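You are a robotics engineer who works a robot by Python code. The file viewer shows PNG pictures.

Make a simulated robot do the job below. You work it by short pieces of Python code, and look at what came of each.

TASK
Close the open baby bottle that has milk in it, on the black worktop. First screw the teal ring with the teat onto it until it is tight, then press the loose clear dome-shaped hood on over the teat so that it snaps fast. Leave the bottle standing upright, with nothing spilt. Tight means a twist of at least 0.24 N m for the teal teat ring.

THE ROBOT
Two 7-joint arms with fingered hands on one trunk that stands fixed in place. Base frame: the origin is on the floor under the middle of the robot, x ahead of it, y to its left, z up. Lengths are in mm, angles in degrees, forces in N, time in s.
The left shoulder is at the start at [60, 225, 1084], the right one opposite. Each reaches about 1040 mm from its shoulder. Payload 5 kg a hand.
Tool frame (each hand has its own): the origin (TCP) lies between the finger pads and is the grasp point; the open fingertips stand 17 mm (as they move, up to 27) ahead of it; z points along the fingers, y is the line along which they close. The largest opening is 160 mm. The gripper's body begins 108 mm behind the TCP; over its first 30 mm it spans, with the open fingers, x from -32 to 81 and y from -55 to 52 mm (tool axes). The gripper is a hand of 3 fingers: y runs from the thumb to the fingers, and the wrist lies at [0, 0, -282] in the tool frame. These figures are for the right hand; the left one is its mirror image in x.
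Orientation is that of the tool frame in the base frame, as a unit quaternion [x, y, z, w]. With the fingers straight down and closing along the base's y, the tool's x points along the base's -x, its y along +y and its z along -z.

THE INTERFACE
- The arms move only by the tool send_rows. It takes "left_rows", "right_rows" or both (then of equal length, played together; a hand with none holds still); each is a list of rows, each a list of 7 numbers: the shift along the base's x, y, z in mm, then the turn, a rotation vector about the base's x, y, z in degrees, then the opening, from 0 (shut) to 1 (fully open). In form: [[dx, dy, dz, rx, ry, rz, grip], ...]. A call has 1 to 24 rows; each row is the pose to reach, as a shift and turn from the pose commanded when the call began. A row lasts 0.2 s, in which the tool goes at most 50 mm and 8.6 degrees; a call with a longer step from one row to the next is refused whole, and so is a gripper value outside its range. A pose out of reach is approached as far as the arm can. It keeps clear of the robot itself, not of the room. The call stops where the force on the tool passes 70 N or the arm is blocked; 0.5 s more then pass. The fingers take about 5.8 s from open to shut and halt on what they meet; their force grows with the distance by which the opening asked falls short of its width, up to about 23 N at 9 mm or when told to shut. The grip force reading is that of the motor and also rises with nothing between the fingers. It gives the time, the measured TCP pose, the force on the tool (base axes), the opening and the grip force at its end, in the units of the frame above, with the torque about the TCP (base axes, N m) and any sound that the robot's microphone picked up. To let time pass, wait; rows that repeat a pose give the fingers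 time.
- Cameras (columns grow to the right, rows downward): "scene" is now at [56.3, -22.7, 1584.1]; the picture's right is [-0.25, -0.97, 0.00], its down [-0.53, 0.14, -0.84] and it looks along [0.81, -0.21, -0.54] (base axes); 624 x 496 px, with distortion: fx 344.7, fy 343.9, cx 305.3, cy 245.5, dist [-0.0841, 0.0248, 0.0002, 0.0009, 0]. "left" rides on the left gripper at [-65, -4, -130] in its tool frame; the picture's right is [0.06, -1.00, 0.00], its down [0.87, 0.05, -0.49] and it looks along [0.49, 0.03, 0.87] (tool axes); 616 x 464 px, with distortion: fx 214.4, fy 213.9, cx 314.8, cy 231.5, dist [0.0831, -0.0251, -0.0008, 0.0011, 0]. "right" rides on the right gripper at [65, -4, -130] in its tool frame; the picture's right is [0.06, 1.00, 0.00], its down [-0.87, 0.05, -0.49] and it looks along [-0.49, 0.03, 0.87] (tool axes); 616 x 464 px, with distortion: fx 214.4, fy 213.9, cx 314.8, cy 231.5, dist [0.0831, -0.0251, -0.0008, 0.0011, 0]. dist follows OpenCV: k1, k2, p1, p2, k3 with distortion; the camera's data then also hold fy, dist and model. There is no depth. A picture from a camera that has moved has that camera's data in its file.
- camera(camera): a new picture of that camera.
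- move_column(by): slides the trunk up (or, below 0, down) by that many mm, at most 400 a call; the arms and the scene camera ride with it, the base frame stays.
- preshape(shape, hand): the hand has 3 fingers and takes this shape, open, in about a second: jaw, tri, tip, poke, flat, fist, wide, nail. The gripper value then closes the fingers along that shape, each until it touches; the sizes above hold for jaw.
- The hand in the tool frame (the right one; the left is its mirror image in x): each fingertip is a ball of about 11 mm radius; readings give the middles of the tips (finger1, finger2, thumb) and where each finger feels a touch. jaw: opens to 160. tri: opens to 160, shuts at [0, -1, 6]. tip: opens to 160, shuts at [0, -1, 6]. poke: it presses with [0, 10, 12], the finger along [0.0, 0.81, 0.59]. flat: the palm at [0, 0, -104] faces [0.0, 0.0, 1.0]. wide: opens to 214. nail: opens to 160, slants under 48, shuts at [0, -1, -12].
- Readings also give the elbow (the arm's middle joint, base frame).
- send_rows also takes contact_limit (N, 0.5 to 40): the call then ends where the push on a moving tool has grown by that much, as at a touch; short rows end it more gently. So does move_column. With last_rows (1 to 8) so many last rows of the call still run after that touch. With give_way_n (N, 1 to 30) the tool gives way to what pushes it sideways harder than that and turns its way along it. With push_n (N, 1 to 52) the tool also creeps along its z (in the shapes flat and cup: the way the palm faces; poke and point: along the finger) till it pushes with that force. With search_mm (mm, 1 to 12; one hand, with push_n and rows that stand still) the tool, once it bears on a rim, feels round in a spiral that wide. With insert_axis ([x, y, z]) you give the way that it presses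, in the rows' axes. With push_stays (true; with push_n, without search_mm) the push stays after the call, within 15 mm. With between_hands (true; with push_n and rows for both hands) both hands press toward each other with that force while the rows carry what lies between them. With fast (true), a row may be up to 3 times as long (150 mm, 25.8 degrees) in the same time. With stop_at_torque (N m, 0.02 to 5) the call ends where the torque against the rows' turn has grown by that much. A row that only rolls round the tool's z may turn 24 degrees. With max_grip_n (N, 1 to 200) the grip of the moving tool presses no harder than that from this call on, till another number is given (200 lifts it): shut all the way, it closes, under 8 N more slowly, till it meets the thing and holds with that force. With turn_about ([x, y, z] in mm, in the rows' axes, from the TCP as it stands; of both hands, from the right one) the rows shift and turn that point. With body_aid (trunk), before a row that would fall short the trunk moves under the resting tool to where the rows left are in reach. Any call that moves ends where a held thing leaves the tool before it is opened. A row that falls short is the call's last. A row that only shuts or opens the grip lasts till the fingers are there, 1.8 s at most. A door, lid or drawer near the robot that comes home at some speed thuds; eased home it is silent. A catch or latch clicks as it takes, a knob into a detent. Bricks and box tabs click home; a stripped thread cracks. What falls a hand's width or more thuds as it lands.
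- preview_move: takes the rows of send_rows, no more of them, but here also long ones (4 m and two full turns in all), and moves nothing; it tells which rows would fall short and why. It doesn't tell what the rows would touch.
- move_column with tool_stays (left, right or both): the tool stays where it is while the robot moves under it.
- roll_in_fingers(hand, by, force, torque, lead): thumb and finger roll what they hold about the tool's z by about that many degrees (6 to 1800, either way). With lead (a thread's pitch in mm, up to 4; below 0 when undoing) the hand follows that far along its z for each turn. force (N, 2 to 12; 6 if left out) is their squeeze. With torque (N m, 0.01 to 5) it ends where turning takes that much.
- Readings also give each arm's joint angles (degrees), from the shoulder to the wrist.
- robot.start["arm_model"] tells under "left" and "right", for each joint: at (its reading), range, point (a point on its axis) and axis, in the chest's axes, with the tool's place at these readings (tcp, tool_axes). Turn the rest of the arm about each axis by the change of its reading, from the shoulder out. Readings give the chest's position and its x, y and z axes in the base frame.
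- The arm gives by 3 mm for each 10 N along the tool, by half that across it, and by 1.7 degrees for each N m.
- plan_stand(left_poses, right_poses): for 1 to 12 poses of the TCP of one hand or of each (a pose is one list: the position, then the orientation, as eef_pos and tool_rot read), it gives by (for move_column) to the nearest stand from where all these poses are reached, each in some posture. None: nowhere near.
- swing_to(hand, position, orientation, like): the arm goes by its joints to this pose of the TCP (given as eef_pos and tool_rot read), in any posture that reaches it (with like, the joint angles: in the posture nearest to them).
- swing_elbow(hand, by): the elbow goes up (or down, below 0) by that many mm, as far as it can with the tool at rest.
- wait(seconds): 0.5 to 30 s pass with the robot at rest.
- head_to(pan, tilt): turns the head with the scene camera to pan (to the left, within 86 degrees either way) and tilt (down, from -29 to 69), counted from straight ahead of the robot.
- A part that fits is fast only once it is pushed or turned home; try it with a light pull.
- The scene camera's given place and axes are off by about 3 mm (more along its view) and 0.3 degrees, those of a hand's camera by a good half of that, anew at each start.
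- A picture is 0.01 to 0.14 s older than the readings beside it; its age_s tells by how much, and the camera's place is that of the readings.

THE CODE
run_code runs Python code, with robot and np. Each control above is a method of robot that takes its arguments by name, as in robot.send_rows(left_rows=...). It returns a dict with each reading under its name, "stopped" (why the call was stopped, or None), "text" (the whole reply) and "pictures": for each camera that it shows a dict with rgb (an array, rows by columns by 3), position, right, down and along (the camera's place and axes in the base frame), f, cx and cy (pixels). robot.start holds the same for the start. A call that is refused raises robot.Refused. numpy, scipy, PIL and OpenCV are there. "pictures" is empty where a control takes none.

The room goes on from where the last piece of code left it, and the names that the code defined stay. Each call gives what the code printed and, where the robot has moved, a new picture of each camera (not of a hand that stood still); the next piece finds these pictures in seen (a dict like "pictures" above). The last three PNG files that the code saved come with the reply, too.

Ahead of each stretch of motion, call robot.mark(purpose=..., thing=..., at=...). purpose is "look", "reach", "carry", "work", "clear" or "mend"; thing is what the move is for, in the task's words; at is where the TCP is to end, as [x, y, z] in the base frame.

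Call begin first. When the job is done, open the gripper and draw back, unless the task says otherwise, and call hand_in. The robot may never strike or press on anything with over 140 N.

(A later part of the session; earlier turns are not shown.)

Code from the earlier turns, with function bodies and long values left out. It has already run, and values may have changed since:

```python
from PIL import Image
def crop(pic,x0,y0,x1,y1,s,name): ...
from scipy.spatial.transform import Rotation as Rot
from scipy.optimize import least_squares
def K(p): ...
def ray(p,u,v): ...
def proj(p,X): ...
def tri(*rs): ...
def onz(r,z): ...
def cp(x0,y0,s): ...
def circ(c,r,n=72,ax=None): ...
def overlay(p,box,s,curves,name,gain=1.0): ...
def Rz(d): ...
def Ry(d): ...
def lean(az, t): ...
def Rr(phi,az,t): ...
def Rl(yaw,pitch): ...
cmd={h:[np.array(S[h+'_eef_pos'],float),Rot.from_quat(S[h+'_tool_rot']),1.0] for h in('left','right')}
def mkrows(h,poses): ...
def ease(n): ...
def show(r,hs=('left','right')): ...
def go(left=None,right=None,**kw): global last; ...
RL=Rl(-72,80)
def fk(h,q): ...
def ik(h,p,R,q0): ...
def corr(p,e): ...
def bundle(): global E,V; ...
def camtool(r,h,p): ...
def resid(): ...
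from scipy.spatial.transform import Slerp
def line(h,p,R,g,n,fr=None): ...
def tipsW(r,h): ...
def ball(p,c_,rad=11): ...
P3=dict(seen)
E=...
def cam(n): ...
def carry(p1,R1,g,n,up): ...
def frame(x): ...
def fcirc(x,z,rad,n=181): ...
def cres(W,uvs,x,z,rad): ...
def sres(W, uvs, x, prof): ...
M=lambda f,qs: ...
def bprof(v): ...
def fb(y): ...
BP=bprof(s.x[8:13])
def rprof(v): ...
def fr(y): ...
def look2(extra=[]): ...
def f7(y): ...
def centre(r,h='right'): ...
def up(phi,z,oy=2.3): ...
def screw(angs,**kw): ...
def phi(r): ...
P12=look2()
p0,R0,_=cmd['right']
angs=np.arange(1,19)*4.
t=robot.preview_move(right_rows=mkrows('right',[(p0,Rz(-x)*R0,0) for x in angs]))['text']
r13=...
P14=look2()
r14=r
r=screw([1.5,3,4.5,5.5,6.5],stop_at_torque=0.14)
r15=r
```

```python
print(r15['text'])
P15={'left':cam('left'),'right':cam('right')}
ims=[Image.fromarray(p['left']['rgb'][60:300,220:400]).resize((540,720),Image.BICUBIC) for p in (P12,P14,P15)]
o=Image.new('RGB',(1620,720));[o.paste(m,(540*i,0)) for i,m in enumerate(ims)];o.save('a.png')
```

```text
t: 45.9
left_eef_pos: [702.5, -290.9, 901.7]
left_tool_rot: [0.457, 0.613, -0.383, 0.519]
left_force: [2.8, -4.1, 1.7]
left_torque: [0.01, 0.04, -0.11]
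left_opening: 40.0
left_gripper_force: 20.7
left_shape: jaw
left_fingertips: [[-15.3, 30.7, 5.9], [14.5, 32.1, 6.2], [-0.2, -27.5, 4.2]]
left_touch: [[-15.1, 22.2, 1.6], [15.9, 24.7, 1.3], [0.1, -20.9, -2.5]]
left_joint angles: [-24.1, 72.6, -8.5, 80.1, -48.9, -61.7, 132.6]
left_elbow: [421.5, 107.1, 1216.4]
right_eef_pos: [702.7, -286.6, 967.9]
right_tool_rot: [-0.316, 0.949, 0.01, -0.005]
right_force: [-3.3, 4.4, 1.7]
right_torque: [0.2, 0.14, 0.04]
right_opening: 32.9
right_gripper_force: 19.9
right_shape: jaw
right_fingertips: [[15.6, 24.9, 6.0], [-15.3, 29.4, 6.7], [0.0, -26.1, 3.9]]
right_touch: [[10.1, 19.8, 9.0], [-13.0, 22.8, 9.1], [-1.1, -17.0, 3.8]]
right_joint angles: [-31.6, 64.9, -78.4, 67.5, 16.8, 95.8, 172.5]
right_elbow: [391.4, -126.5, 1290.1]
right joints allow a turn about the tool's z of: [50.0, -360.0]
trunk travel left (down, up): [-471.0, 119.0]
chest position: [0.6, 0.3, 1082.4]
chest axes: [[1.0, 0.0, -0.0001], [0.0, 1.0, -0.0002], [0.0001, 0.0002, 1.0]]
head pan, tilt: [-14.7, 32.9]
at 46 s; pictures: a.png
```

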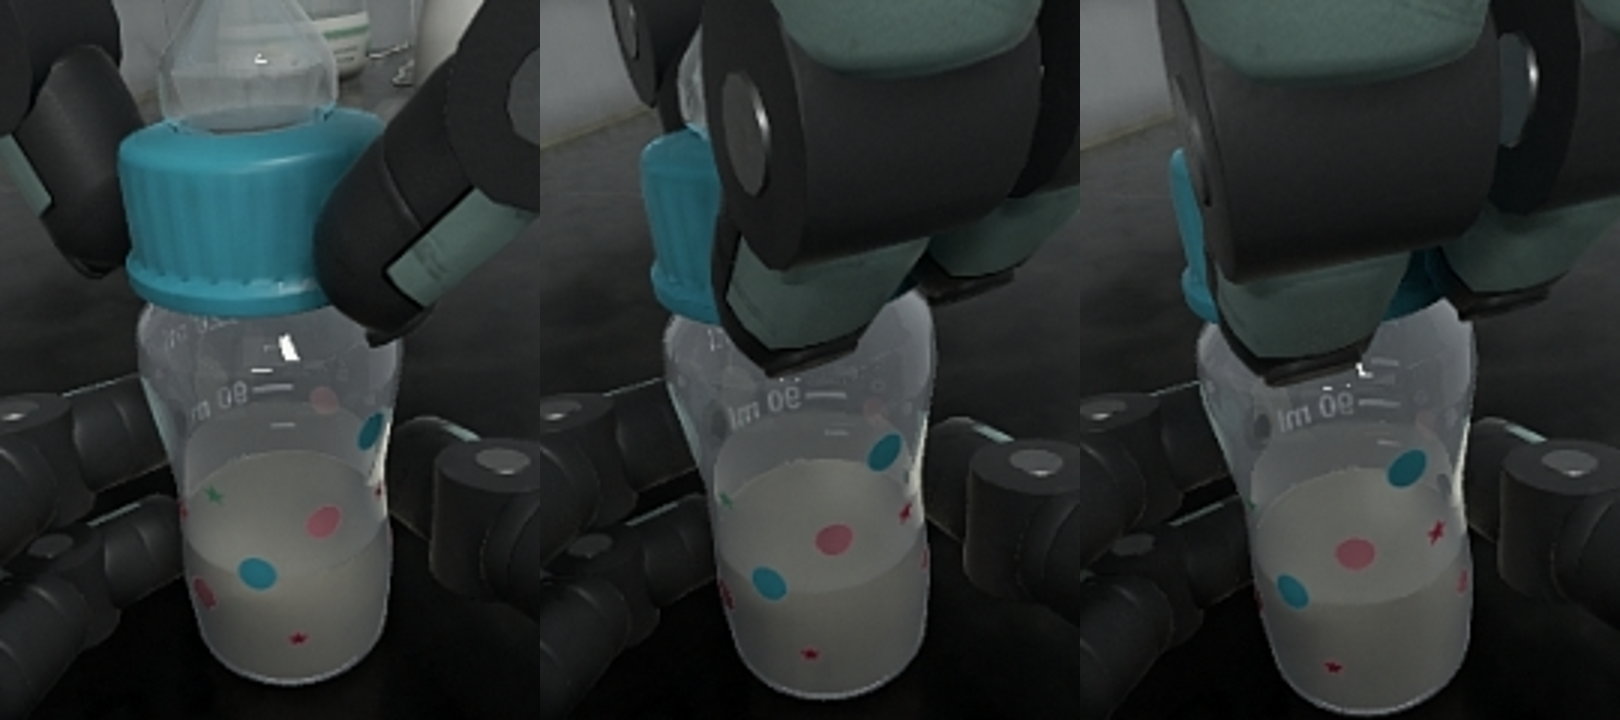

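```python
Wl=corr(P15['left'],E['left']);l15=cp(220,60,3)
sil=M(l15,[(x-1080,y) for x,y in [(1203,330),(1197,360),(1207,400),(1228,450),(1243,500),(1252,570),(1266,640),(1290,682),(1330,708),(1375,716),(1425,703),(1460,670),(1471,620),(1471,550),(1470,420),(1477,360),(1472,325)]])
s=least_squares(lambda x:np.r_[np.array(sres(Wl,sil,x,BP))/.4,(x[2]-965.8)/1],[703,-284,965.8,0,0]);print(s.x,np.sqrt(np.mean(s.fun**2)));o,R=frame(s.x);print(o+R.apply([0,0,-62]),o+R.apply([0,0,-107]))
print(centre(r13),centre(r14),centre(r15),cmd['right'][0],cmd['left'][0],P15['left']['position'],P3['left']['position'])
overlay(Wl,(220,60,400,310),4,[fcirc(s.x,z,rad,90) for rad,z in BP[1:-2]],'a.png',1.6)
```

```text
[ 706.11 -284.22  965.76    2.35    2.09] 0.9393415006460565
[ 703.85 -281.68  903.85] [ 702.21 -279.83  858.92]
(array([ 701.99, -284.47]), np.float64(21.149648616036792), array([959.2 , 958.6 , 961.66])) (array([ 702.09, -282.94]), np.float64(20.92933448209816), array([958.64, 959.1 , 961.52])) (array([ 703.23, -281.16]), np.float64(21.10936463552843), array([959.37, 959.27, 963.72])) [ 701.63 -288.97  966.4 ] [ 701.8 -288.5  902.7] [ 665.1 -178.9  987.7] [ 660.7 -177.9  988.8]
at 46 s; pictures: a.png
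```

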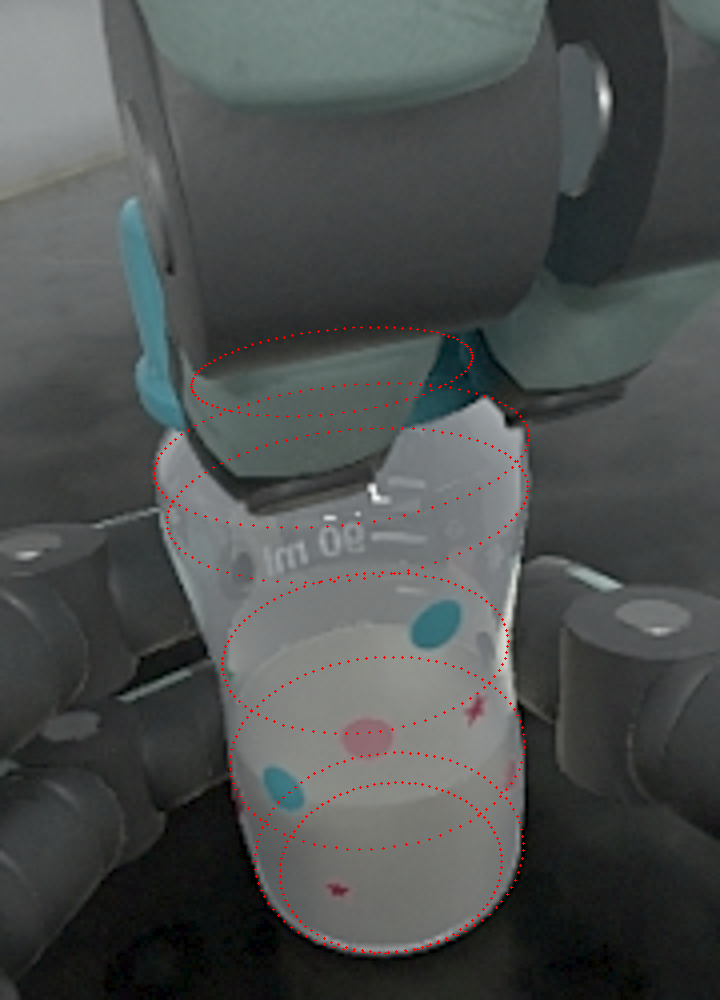

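```python
OC=np.array([-2.3,4.,0]);AX=np.array([701.8,-281.])
R2=Rr(-85,0,0);p2=np.r_[AX,966.0]-R2.apply(OC)
pl=np.r_[AX,902.]-RL.apply([0,.5,6]);print(p2,pl)
Rrows=[tuple(cmd['right'])]*2+line('right',p2,R2,0,10)
Lrows=[(cmd['left'][0],RL,.36)]+line('left',pl,RL,.36,11)
t=robot.preview_move(left_rows=mkrows('left',Lrows),right_rows=mkrows('right',Rrows))['text'];print(t)
if t.startswith('every'):
    robot.mark(purpose='mend',thing='baby bottle',at=pl.tolist())
    r=go(left=Lrows,right=Rrows);r16=r
    P16={'left':cam('left'),'right':cam('right')};Wl=corr(P16['left'],E['left'])
    print(centre(r))
    overlay(Wl,(200,60,420,310),4,[fcirc([*AX,965.6,0,0],z,rad,90) for rad,z in BP[1:-2]]+[ball(Wl,c_) for c_ in tipsW(r,'left')],'a.png',1.6)
```

```text
[ 705.58 -283.64  966.  ] [ 699.5  -275.53  903.04]
every row is in reach
left fingertips at the last pose, as now bent (base frame): [[731.0, -276.0, 917.0], [731.0, -270.0, 888.0], [674.0, -289.0, 902.0]]
right fingertips at the last pose, as now bent (base frame): [[681.0, -297.0, 961.0], [679.0, -266.0, 961.0], [733.0, -287.0, 963.0]]
t 50.3 stopped None chest [1.2, -0.3, 1084.5]
left {'eef_pos': [699.6, -276.9, 903.4], 'tool_rot': [0.455, 0.615, -0.381, 0.519], 'force': [-0.7, 0.2, -0.2], 'torque': [0.03, -0.02, 0.0], 'opening': 58.1, 'gripper_force': 0.0, 'shape': 'jaw', 'fingertips': [[-15.3, 40.4, 5.5], [15.0, 39.7, 5.7], [-0.2, -40.4, 5.3]], 'joint angles': [-23.0, 71.4, -8.4, 82.4, -48.9, -62.7, 131.6], 'elbow': [424.7, 113.7, 1220.8]}
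right {'eef_pos': [706.9, -284.4, 967.6], 'tool_rot': [-0.673, 0.74, 0.0, 0.001], 'force': [0.2, 0.8, 1.6], 'torque': [0.03, 0.07, -0.02], 'opening': 32.5, 'gripper_force': 19.7, 'shape': 'jaw', 'fingertips': [[14.6, 23.5, 5.2], [-15.3, 29.4, 6.7], [0.0, -26.1, 3.9]], 'touch': [[8.6, 19.6, 8.0], [-13.8, 21.7, 7.1], [-0.8, -18.1, 5.0]], 'joint angles': [-31.3, 61.8, -72.4, 68.0, 13.0, 90.6, 130.4], 'elbow': [386.2, -137.6, 1308.2]}
{"left joints allow a turn about the tool's z of": [360.0, -50.0], "right joints allow a turn about the tool's z of": [100.0, -340.0]}

(array([ 704.54, -279.87]), np.float64(21.17387097484628), array([959.56, 960.49, 962.63]))
at 50 s; pictures: scene, right, left, a.png
```

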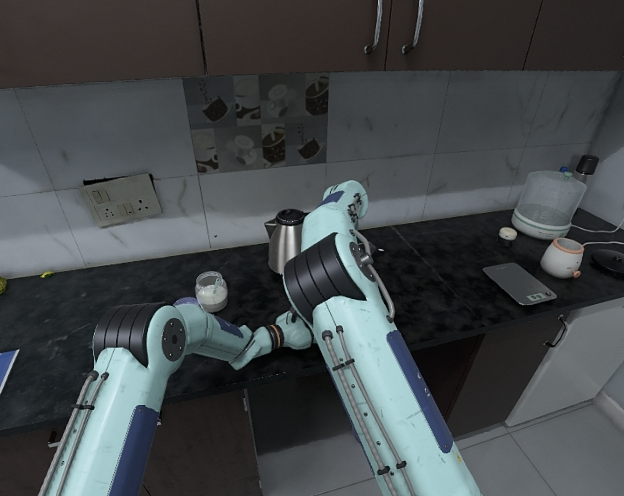

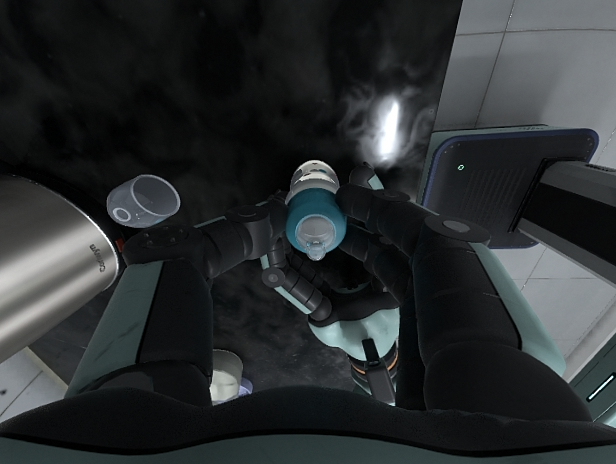

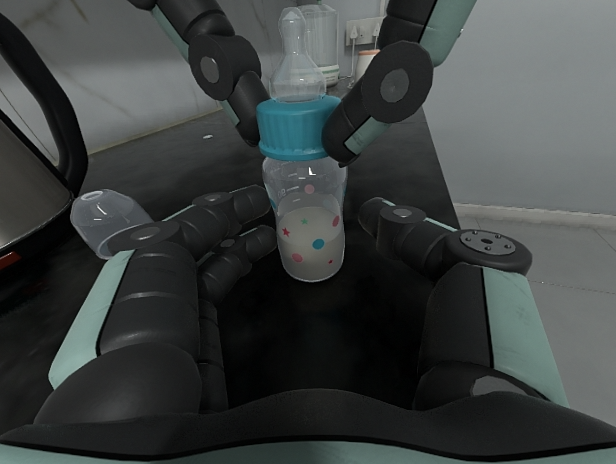

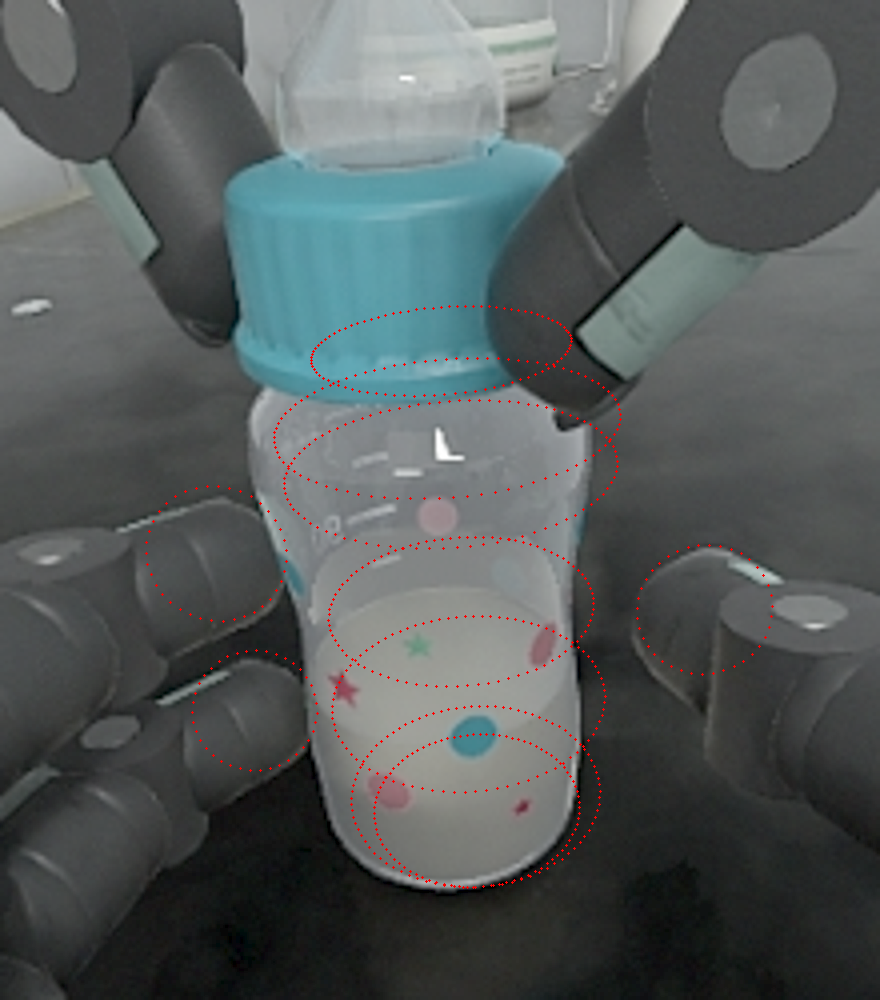

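```python
l16=cp(200,60,4)
sil=M(l16,[(254,410),(249,450),(258,500),(295,595),(304,660),(310,730),(326,815),(352,857),(400,883),(450,889),(510,874),(555,838),(576,790),(581,700),(577,600),(584,530),(592,470)])
s=least_squares(lambda x:np.r_[np.array(sres(Wl,sil,x,BP))/.4,(x[2]-965.8)/1],[703,-284,965.8,0,0]);print(s.x,np.sqrt(np.mean(s.fun**2)));o,R=frame(s.x);w=o+R.apply([0,0,-63])
wt=Rot.from_quat(r['left_tool_rot']).inv().apply(w-r['left_eef_pos']);print(w,wt,camtool(r,'left',P16['left']))
d=RL.apply([0,wt[1]-1.0,wt[2]-5]);d[2]=0;print(d)
if np.linalg.norm(d)<7:
    pl=pl+d
    r=go(left=[(pl,RL,.33),(pl,RL,.30),(pl,RL,0),(pl,RL,0)],max_grip_n=200);r17=r
```

```text
[ 703.72 -278.1   966.62   -0.58   -1.45] 0.7333235419458769
[ 705.32 -278.73  903.64] [-0.81  4.92  3.35] (array([ -63.99,   -3.24, -130.98]), array([0.49, 0.03, 0.87]))
[3.23 2.76 0.  ]
t 51.9 stopped None chest [1.2, -0.3, 1084.5]
left {'eef_pos': [704.2, -275.7, 902.8], 'tool_rot': [0.455, 0.615, -0.381, 0.519], 'force': [-0.7, -1.0, 0.6], 'mean force': [0.05, -0.13, -0.01], 'torque': [0.06, 0.01, -0.01], 'opening': 43.8, 'gripper_force': 22.8, 'shape': 'jaw', 'fingertips': [[-15.6, 31.9, 5.8], [15.4, 31.7, 5.8], [0.0, -32.1, 3.5]], 'touch': [[-14.2, 25.0, 4.4], [15.7, 24.9, 7.6], [0.1, -23.8, 4.4]], 'joint angles': [-22.8, 71.6, -8.5, 81.7, -49.6, -62.6, 132.3], 'elbow': [427.9, 116.9, 1220.5]}
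right {'eef_pos': [706.9, -284.3, 967.6], 'tool_rot': [-0.672, 0.741, 0.0, 0.001], 'force': [-0.5, 0.8, -0.1], 'mean force': [-0.35, 0.38, 0.54], 'torque': [0.0, 0.05, 0.02], 'opening': 32.5, 'gripper_force': 20.0, 'shape': 'jaw', 'fingertips': [[14.6, 23.5, 5.2], [-15.3, 29.4, 6.7], [0.0, -26.1, 3.9]], 'touch': [[9.0, 19.2, 8.0], [-12.8, 22.3, 7.3], [-1.2, -18.4, 4.7]], 'joint angles': [-31.4, 61.8, -72.4, 68.0, 13.0, 90.6, 130.5], 'elbow': [386.2, -137.6, 1308.2]}
{"left joints allow a turn about the tool's z of": [360.0, -50.0]}
at 52 s; pictures: scene, left
```

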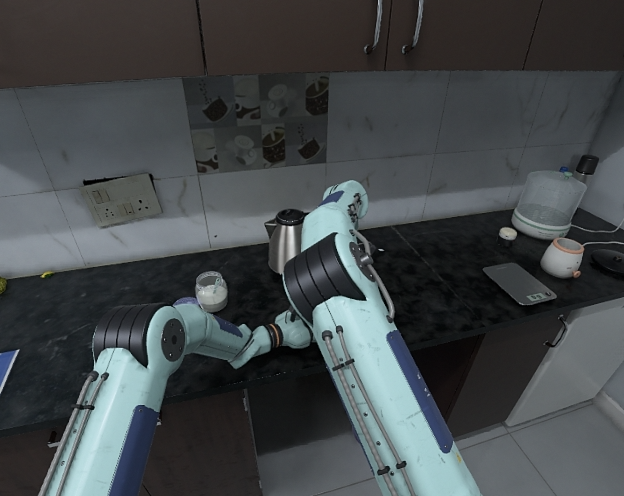

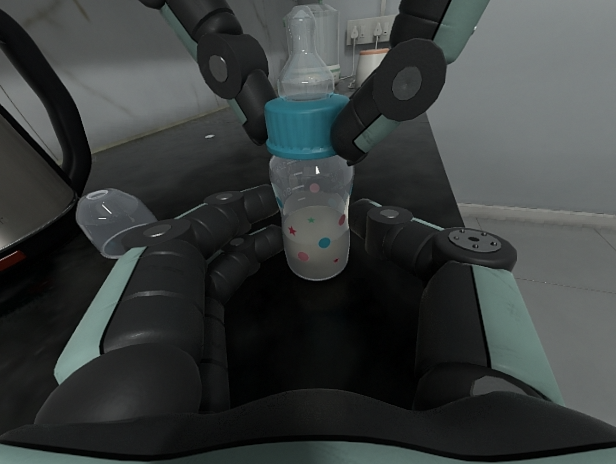

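```python
OC=np.array([-3.,3.2,0])
robot.mark(purpose='work',thing='teal ring with the teat',at=cmd['right'][0].tolist())
r=screw(np.arange(1,14)*2.,stop_at_torque=0.36,max_grip_n=200);r18=r
print(phi(r));P18={'left':cam('left')};overlay(P18['left'],(200,60,420,310),4,[],'a.png',1.6)
```

```text
t 53.7 stopped stopped in row 5 (right hand): the torque grew by the amount asked; the commanded pose is now the measured one chest [1.1, -0.2, 1084.5]
left {'eef_pos': [703.7, -275.7, 902.7], 'tool_rot': [0.463, 0.61, -0.385, 0.515], 'force': [0.3, 0.6, -0.5], 'torque': [0.04, -0.02, -0.26], 'opening': 43.2, 'gripper_force': 23.2, 'shape': 'jaw', 'fingertips': [[-15.5, 33.3, 7.3], [14.6, 33.9, 6.1], [0.0, -30.5, 4.0]], 'touch': [[-14.9, 25.9, 4.8], [14.7, 24.3, 8.5], [0.4, -23.5, 4.2]], 'joint angles': [-22.6, 71.9, -8.7, 80.8, -51.1, -63.1, 133.6], 'elbow': [425.1, 119.2, 1217.6]}
right {'eef_pos': [706.4, -284.5, 967.7], 'tool_rot': [-0.622, 0.783, 0.0, -0.002], 'force': [0.5, 1.2, 1.4], 'torque': [0.0, 0.05, 0.24], 'opening': 31.9, 'gripper_force': 23.1, 'shape': 'jaw', 'fingertips': [[15.0, 23.3, 6.4], [-15.2, 28.4, 6.4], [0.0, -26.1, 3.9]], 'touch': [[9.0, 18.5, 7.6], [-11.9, 21.9, 6.5], [-0.8, -17.7, 5.4]], 'joint angles': [-31.8, 63.0, -74.4, 67.9, 14.2, 91.8, 136.8], 'elbow': [389.6, -134.1, 1304.1]}
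{"right joints allow a turn about the tool's z of": [90.0, -350.0], 'stopped in row 5 (right hand)': 'the torque grew by the amount asked; the commanded pose is now the measured one'}

-76.92567088332713
at 54 s; pictures: scene, right, a.png
```

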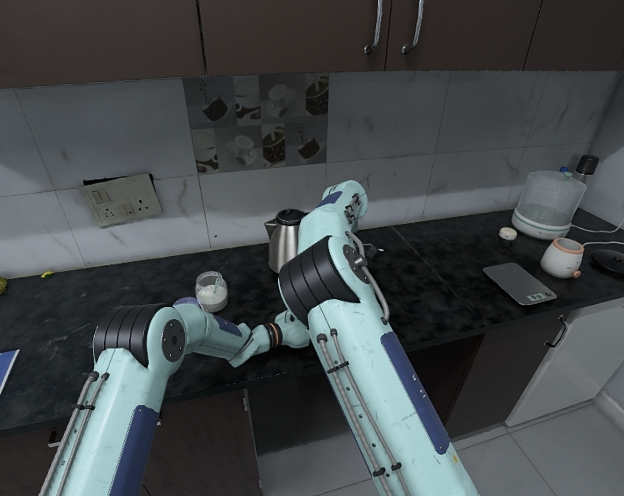

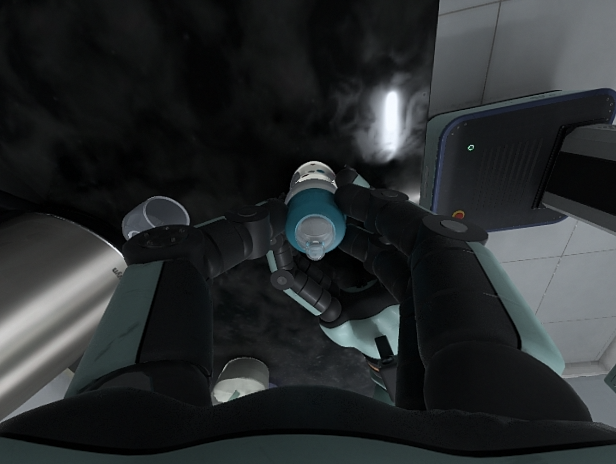

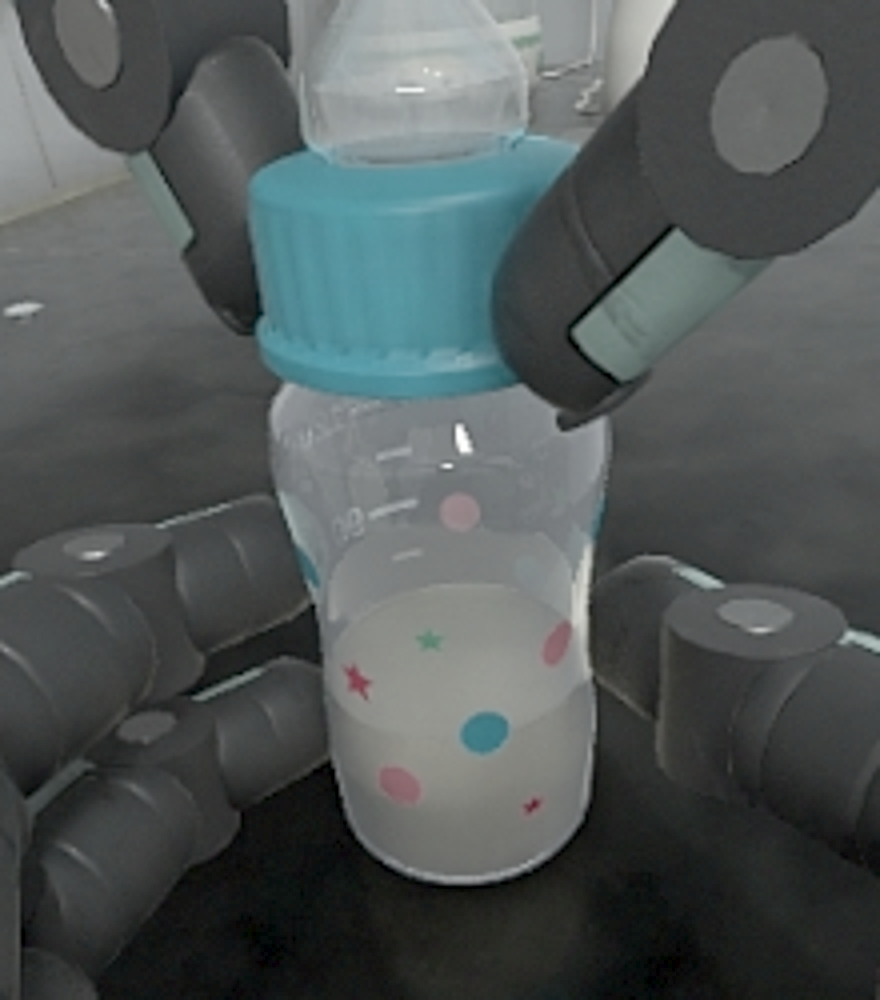

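```python
RH=Rr(195,-2,17.5)
tp=RH.apply([[15,31.6,6],[-15,31.6,6],[0,-33,5.4]]);print(tp)
HOOD=np.array([886.3,-267.2]);o=RH.apply([0,2,5.5]);ph=np.r_[HOOD-o[:2],860.5+17.5-tp[:,2].min()];print(ph)
def bez(P_,R0,R1,g,n,rs=(0,1)):
    P_=np.array(P_,float);sl=Slerp([0,1],Rot.concatenate([R0,R1]));out=[]
    for i,s in enumerate(ease(n)):
        u=np.clip(((i+1)/n-rs[0])/(rs[1]-rs[0]),0,1);u=.5*u+.5*u*u*(3-2*u)
        out.append(((1-s)**3*P_[0]+3*s*(1-s)**2*P_[1]+3*s*s*(1-s)*P_[2]+s**3*P_[3],sl(u),g))
    return out
p0,R0,_=cmd['right'];hov=ph+[-14,0,65]
rows=[(p0,R0,.33)]+bez([p0,p0+[-5,0,115],[825,-270,1060],hov],R0,RH,.41,19,(.15,1))
for p,R,g in rows:
    T=p+R.apply([[15,40,6],[-15,40,6],[0,-41,5]]);print(p,np.hypot(T[:,0]-704.5,T[:,1]+279.5).min().round(),T[:,2].min().round(),end=';')
t=robot.preview_move(right_rows=mkrows('right',rows+[(ph,RH,.41)]))['text'];print(t)
if t.startswith('every'):
    robot.mark(purpose='reach',thing='clear dome-shaped hood',at=ph.tolist())
    r=go(right=rows);r19=r
    P19={'left':cam('left'),'right':cam('right')};Wl=corr(P19['left'],E['left']);Wr=corr(P19['right'],E['right'])
    cs=[circ([*HOOD,860],25.3),circ([*HOOD,891],23),circ([*HOOD,909],6)]
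    overlay(Wr,(200,120,440,300),4,cs,'a.png',1.6);overlay(Wl,(200,0,420,310),3,[],'c.png',1.4)
```

```text
[[  7.77 -34.46  -3.46]
 [-19.86 -26.74 -12.25]
 [  9.82  31.83  -2.92]]
[ 885.14 -265.21  890.25]
[ 706.4 -284.5  967.7] 39.0 962.0;[ 706.3  -284.5   970.44] 39.0 964.0;[ 706.3  -284.46  977.97] 39.0 972.0;[ 707.06 -284.31  988.95] 38.0 983.0;[ 709.42 -283.97 1001.82] 36.0 995.0;[ 714.12 -283.35 1014.96] 32.0 1008.0;[ 721.66 -282.39 1026.87] 26.0 1019.0;[ 732.22 -281.1  1036.31] 16.0 1028.0;[ 745.59 -279.49 1042.34] 6.0 1033.0;[ 761.2  -277.64 1044.41] 15.0 1034.0;[ 778.23 -275.64 1042.33] 32.0 1031.0;[ 795.71 -273.62 1036.33] 51.0 1025.0;[ 812.67 -271.67 1026.94] 69.0 1015.0;[ 828.2  -269.91 1015.01] 87.0 1002.0;[ 841.65 -268.4  1001.58] 103.0 989.0;[ 852.59 -267.2   987.87] 117.0 975.0;[ 860.9  -266.29  975.16] 128.0 962.0;[ 866.65 -265.68  964.73] 137.0 952.0;[ 870.02 -265.33  957.76] 143.0 945.0;[ 871.14 -265.21  955.25] 146.0 942.0;every row is in reach
right fingertips at the last pose, as now bent (base frame): [[895.0, -291.0, 887.0], [866.0, -288.0, 878.0], [893.0, -240.0, 888.0]]
t 59.2 stopped None chest [1.2, -0.2, 1084.5]
left {'eef_pos': [703.8, -275.7, 902.8], 'tool_rot': [0.46, 0.612, -0.383, 0.517], 'force': [-0.2, 0.0, 0.2], 'torque': [0.02, 0.02, -0.04], 'opening': 43.0, 'gripper_force': 22.7, 'shape': 'jaw', 'fingertips': [[-14.1, 31.9, 6.5], [15.0, 31.6, 6.2], [-0.4, -32.1, 4.6]], 'touch': [[-15.0, 24.5, 3.9], [14.4, 24.9, 8.2], [0.1, -24.4, 4.2]], 'joint angles': [-22.7, 71.7, -8.6, 81.2, -50.5, -62.8, 133.0], 'elbow': [426.3, 119.3, 1220.3]}
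right {'eef_pos': [871.3, -264.0, 954.4], 'tool_rot': [0.98, -0.132, 0.15, -0.015], 'force': [0.2, -0.6, 0.2], 'torque': [-0.01, 0.02, -0.01], 'opening': 65.3, 'gripper_force': 0.1, 'shape': 'jaw', 'fingertips': [[15.6, 43.7, 6.1], [-15.1, 42.4, 5.7], [-0.2, -44.3, 5.0]], 'joint angles': [-14.3, 67.3, -49.8, 36.5, 6.1, 78.3, 71.2], 'elbow': [435.7, -209.7, 1230.4]}
{"right joints allow a turn about the tool's z of": [110.0, -260.0]}
at 59 s; pictures: scene, right, a.png, c.png
```

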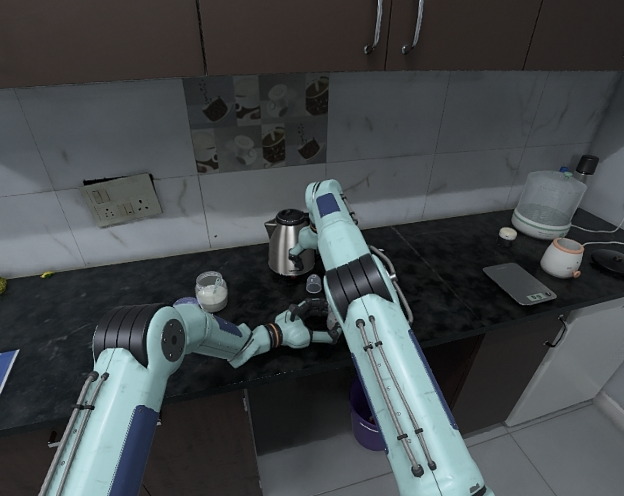

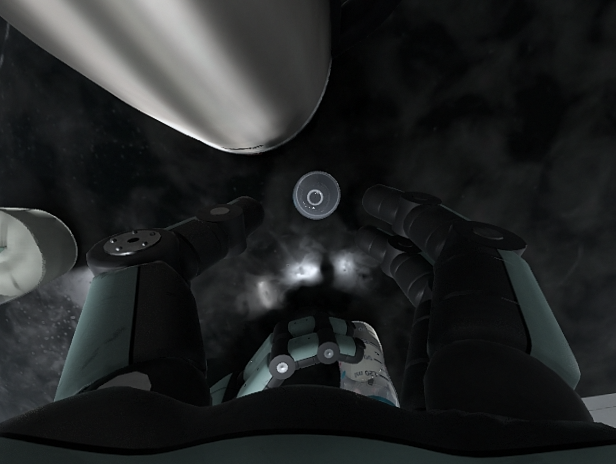

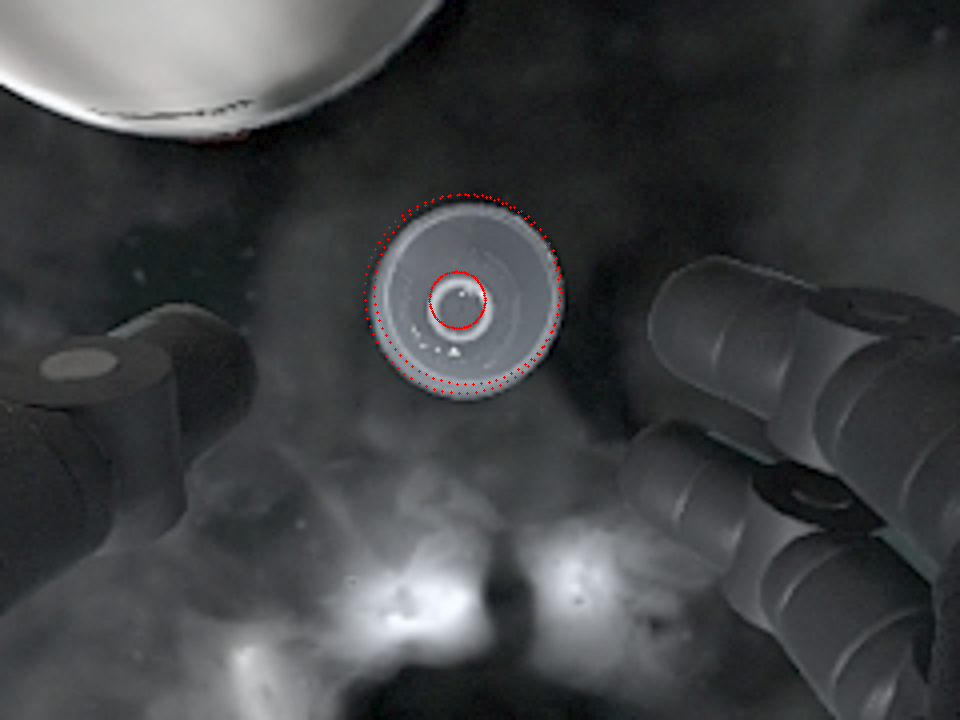

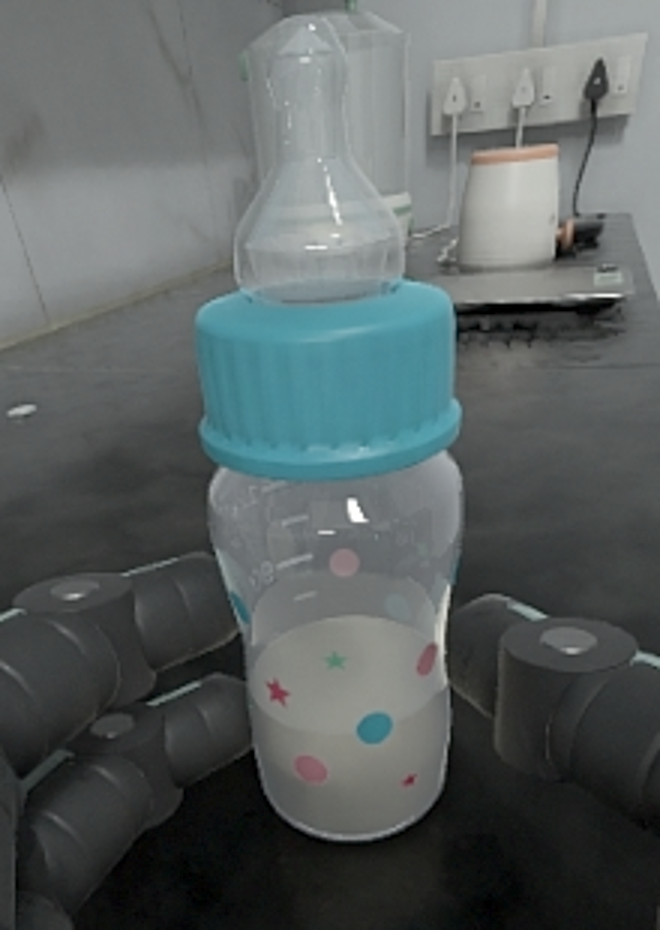

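```python
print(onz(ray(Wr,*cp(200,120,4)(468,297)),860),onz(ray(Wr,*cp(200,120,4)(461,309)),909))
ph=ph+[-1.3,-.6,0]
rows=line('right',ph,RH,.37,7)
r=go(right=rows+[(ph,RH,.32),(ph,RH,0),(ph,RH,0)],max_grip_n=12);r20=r
print(centre(r) if all(x is not None for x in r.get('right_touch',[None])) else '')
P20={'left':cam('left'),'right':cam('right')}
overlay(P20['right'],(230,150,400,290),6,[],'a.png',1.6);overlay(P20['left'],(20,130,200,300),5,[],'c.png',1.6)
```

```text
[ 884.89 -267.23  860.  ] [ 884.26 -267.67  909.  ]
t 62.9 stopped None chest [1.2, -0.2, 1084.5]
left {'eef_pos': [703.8, -275.7, 902.8], 'tool_rot': [0.461, 0.612, -0.384, 0.516], 'force': [0.2, 0.3, 0.3], 'mean force': [0.18, 0.01, 1.47], 'torque': [0.01, 0.05, 0.0], 'opening': 43.0, 'gripper_force': 23.0, 'shape': 'jaw', 'fingertips': [[-14.1, 31.9, 6.5], [15.0, 31.6, 6.2], [-0.4, -32.1, 4.6]], 'touch': [[-14.2, 25.0, 4.8], [13.7, 25.7, 7.9], [0.2, -24.2, 6.5]], 'joint angles': [-22.7, 71.7, -8.5, 81.2, -50.5, -62.8, 133.0], 'elbow': [426.3, 119.3, 1220.3]}
right {'eef_pos': [883.5, -266.5, 890.3], 'tool_rot': [0.98, -0.133, 0.15, -0.015], 'force': [-0.5, -0.4, 0.3], 'mean force': [0.14, -0.02, 0.24], 'torque': [-0.01, -0.02, -0.03], 'opening': 39.8, 'gripper_force': 10.2, 'shape': 'jaw', 'fingertips': [[15.7, 28.2, 5.7], [-15.3, 30.1, 6.5], [0.4, -30.4, 3.8]], 'touch': [[12.0, 21.1, 6.6], [-13.5, 23.3, 7.3], [-0.2, -20.6, 4.5]], 'joint angles': [-11.0, 72.6, -48.0, 34.0, 8.3, 73.4, 73.2], 'elbow': [448.4, -215.3, 1190.3]}
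{"right joints allow a turn about the tool's z of": [110.0, -260.0]}

(array([ 882.93, -268.57]), np.float64(23.024221779562765), array([886.02, 877.81, 887.37]))
at 63 s; pictures: scene, right, a.png, c.png
```

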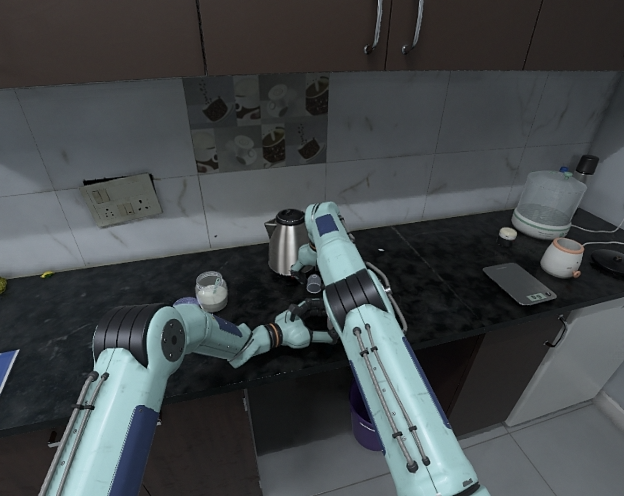

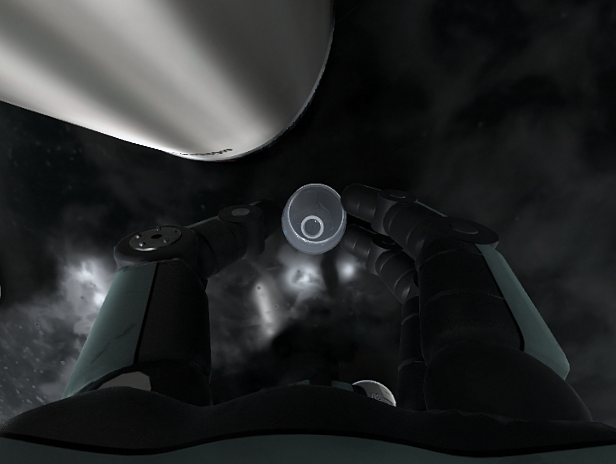

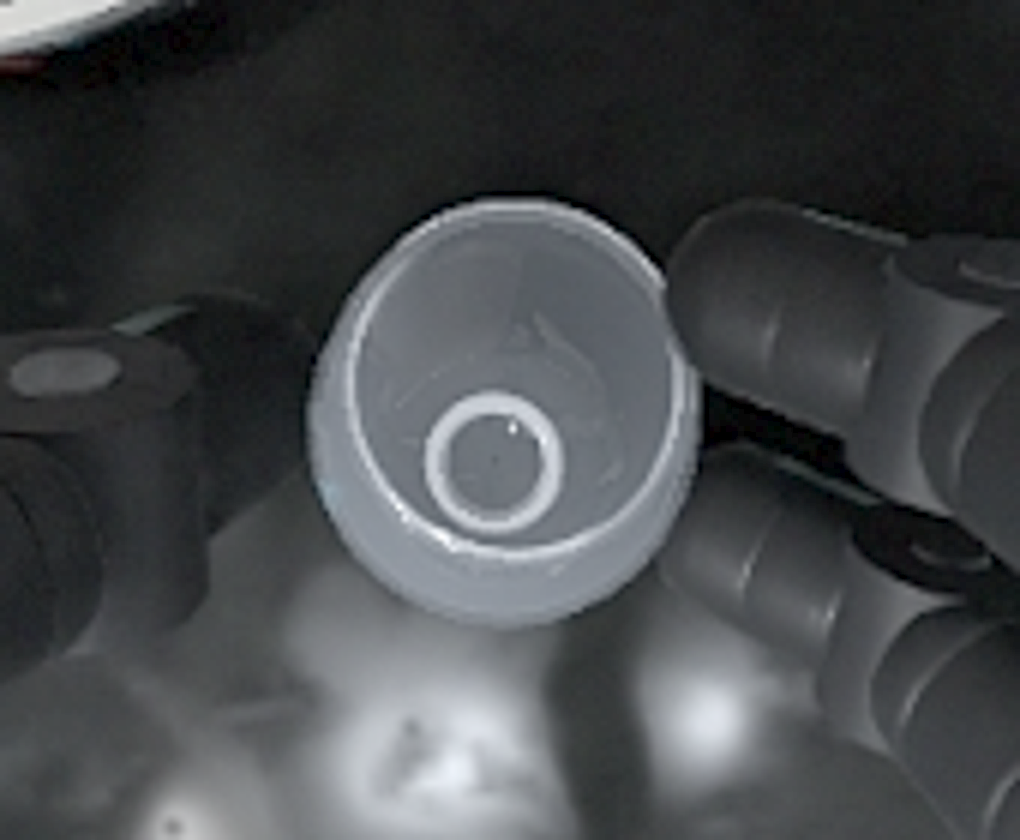

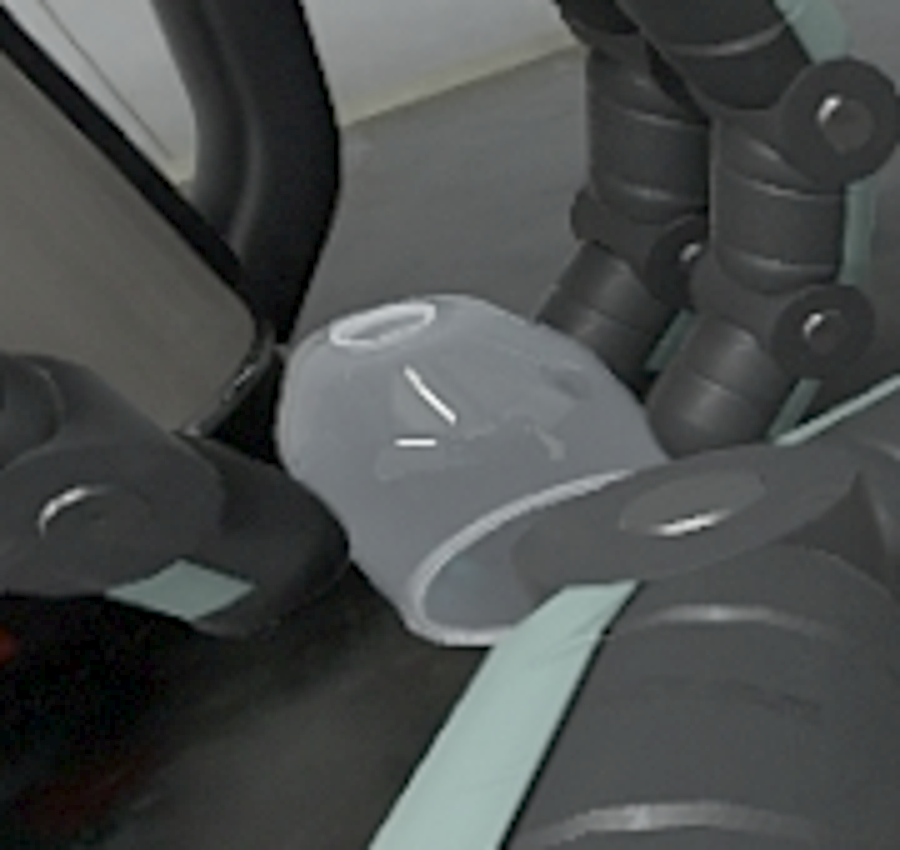

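```python
pe=np.array([704.7,-277.5,1012.]);p0=cmd['right'][0]
from scipy.interpolate import splprep,splev
ctrl=np.array([p0,p0+[-4,0,45],[850,-268,1010],[770,-274,1062],[706,-277.5,1064],[704.7,-277.5,1040],pe])
from scipy.interpolate import BSpline
k=3;n=len(ctrl);kn=np.r_[[0]*k,np.linspace(0,1,n-k+1),[1]*k];C=BSpline(kn,ctrl,k)(np.linspace(0,1,500));sa=np.r_[0,np.cumsum(np.linalg.norm(np.diff(C,axis=0),axis=1))]
rows=[(np.array([np.interp(s*sa[-1],sa,C[:,j]) for j in range(3)]),RH,0) for s in ease(17)]
print(np.array([x[0] for x in rows]))
t=robot.preview_move(right_rows=mkrows('right',rows))['text'];print(t)
if t.startswith('every'):
    robot.mark(purpose='carry',thing='clear dome-shaped hood',at=[704.7,-277.5,984])
    r=go(right=rows);r21=r
    P21={'left':cam('left'),'right':cam('right')}
    overlay(P21['right'],(265,170,365,270),10,[],'a.png',1.4);overlay(P21['left'],(200,0,420,200),5,[],'c.png',1.3)
```

```text
[[ 883.55 -265.81  893.4 ]
 [ 882.49 -265.84  902.29]
 [ 880.22 -265.93  916.07]
 [ 876.07 -266.17  933.81]
 [ 869.27 -266.62  954.41]
 [ 859.11 -267.35  976.57]
 [ 845.03 -268.39  998.78]
 [ 826.85 -269.74 1019.33]
 [ 805.2  -271.32 1036.78]
 [ 781.26 -273.01 1050.13]
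 [ 756.42 -274.62 1058.62]
 [ 732.27 -276.05 1061.25]
 [ 712.08 -277.14 1054.68]
 [ 705.57 -277.47 1038.05]
 [ 704.79 -277.5  1024.11]
 [ 704.7  -277.5  1015.16]
 [ 704.7  -277.5  1012.  ]]
every row is in reach
right fingertips at the last pose, as now bent (base frame): [[713.0, -308.0, 1008.0], [685.0, -303.0, 999.0], [714.0, -248.0, 1010.0]]
t 66.7 stopped None chest [1.2, -0.2, 1084.9]
left {'eef_pos': [703.8, -275.7, 902.8], 'tool_rot': [0.461, 0.612, -0.384, 0.516], 'force': [0.4, 0.0, 0.9], 'torque': [0.03, 0.0, 0.01], 'opening': 43.0, 'gripper_force': 22.9, 'shape': 'jaw', 'fingertips': [[-14.1, 31.9, 6.5], [15.0, 31.6, 6.2], [0.3, -33.8, 5.0]], 'touch': [[-15.3, 24.5, 3.7], [15.3, 24.9, 8.0], [0.6, -24.2, 5.4]], 'joint angles': [-22.7, 71.8, -8.5, 81.2, -50.5, -62.8, 133.0], 'elbow': [426.3, 119.3, 1220.3]}
right {'eef_pos': [705.7, -278.2, 1012.3], 'tool_rot': [0.98, -0.133, 0.15, -0.015], 'force': [-0.6, 0.0, 0.2], 'torque': [0.01, -0.01, -0.01], 'opening': 36.5, 'gripper_force': 11.7, 'shape': 'jaw', 'fingertips': [[14.8, 26.0, 5.9], [-14.7, 30.2, 5.9], [-0.2, -28.6, 4.4]], 'touch': [[11.0, 19.7, 8.3], [-12.2, 22.6, 7.2], [-0.8, -20.3, 4.3]], 'joint angles': [-37.8, 40.8, -57.1, 88.5, 7.0, 54.3, 70.5], 'elbow': [303.1, -185.4, 1406.6]}
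{"right joints allow a turn about the tool's z of": [180.0, -280.0]}
at 67 s; pictures: scene, right, a.png, c.png
```

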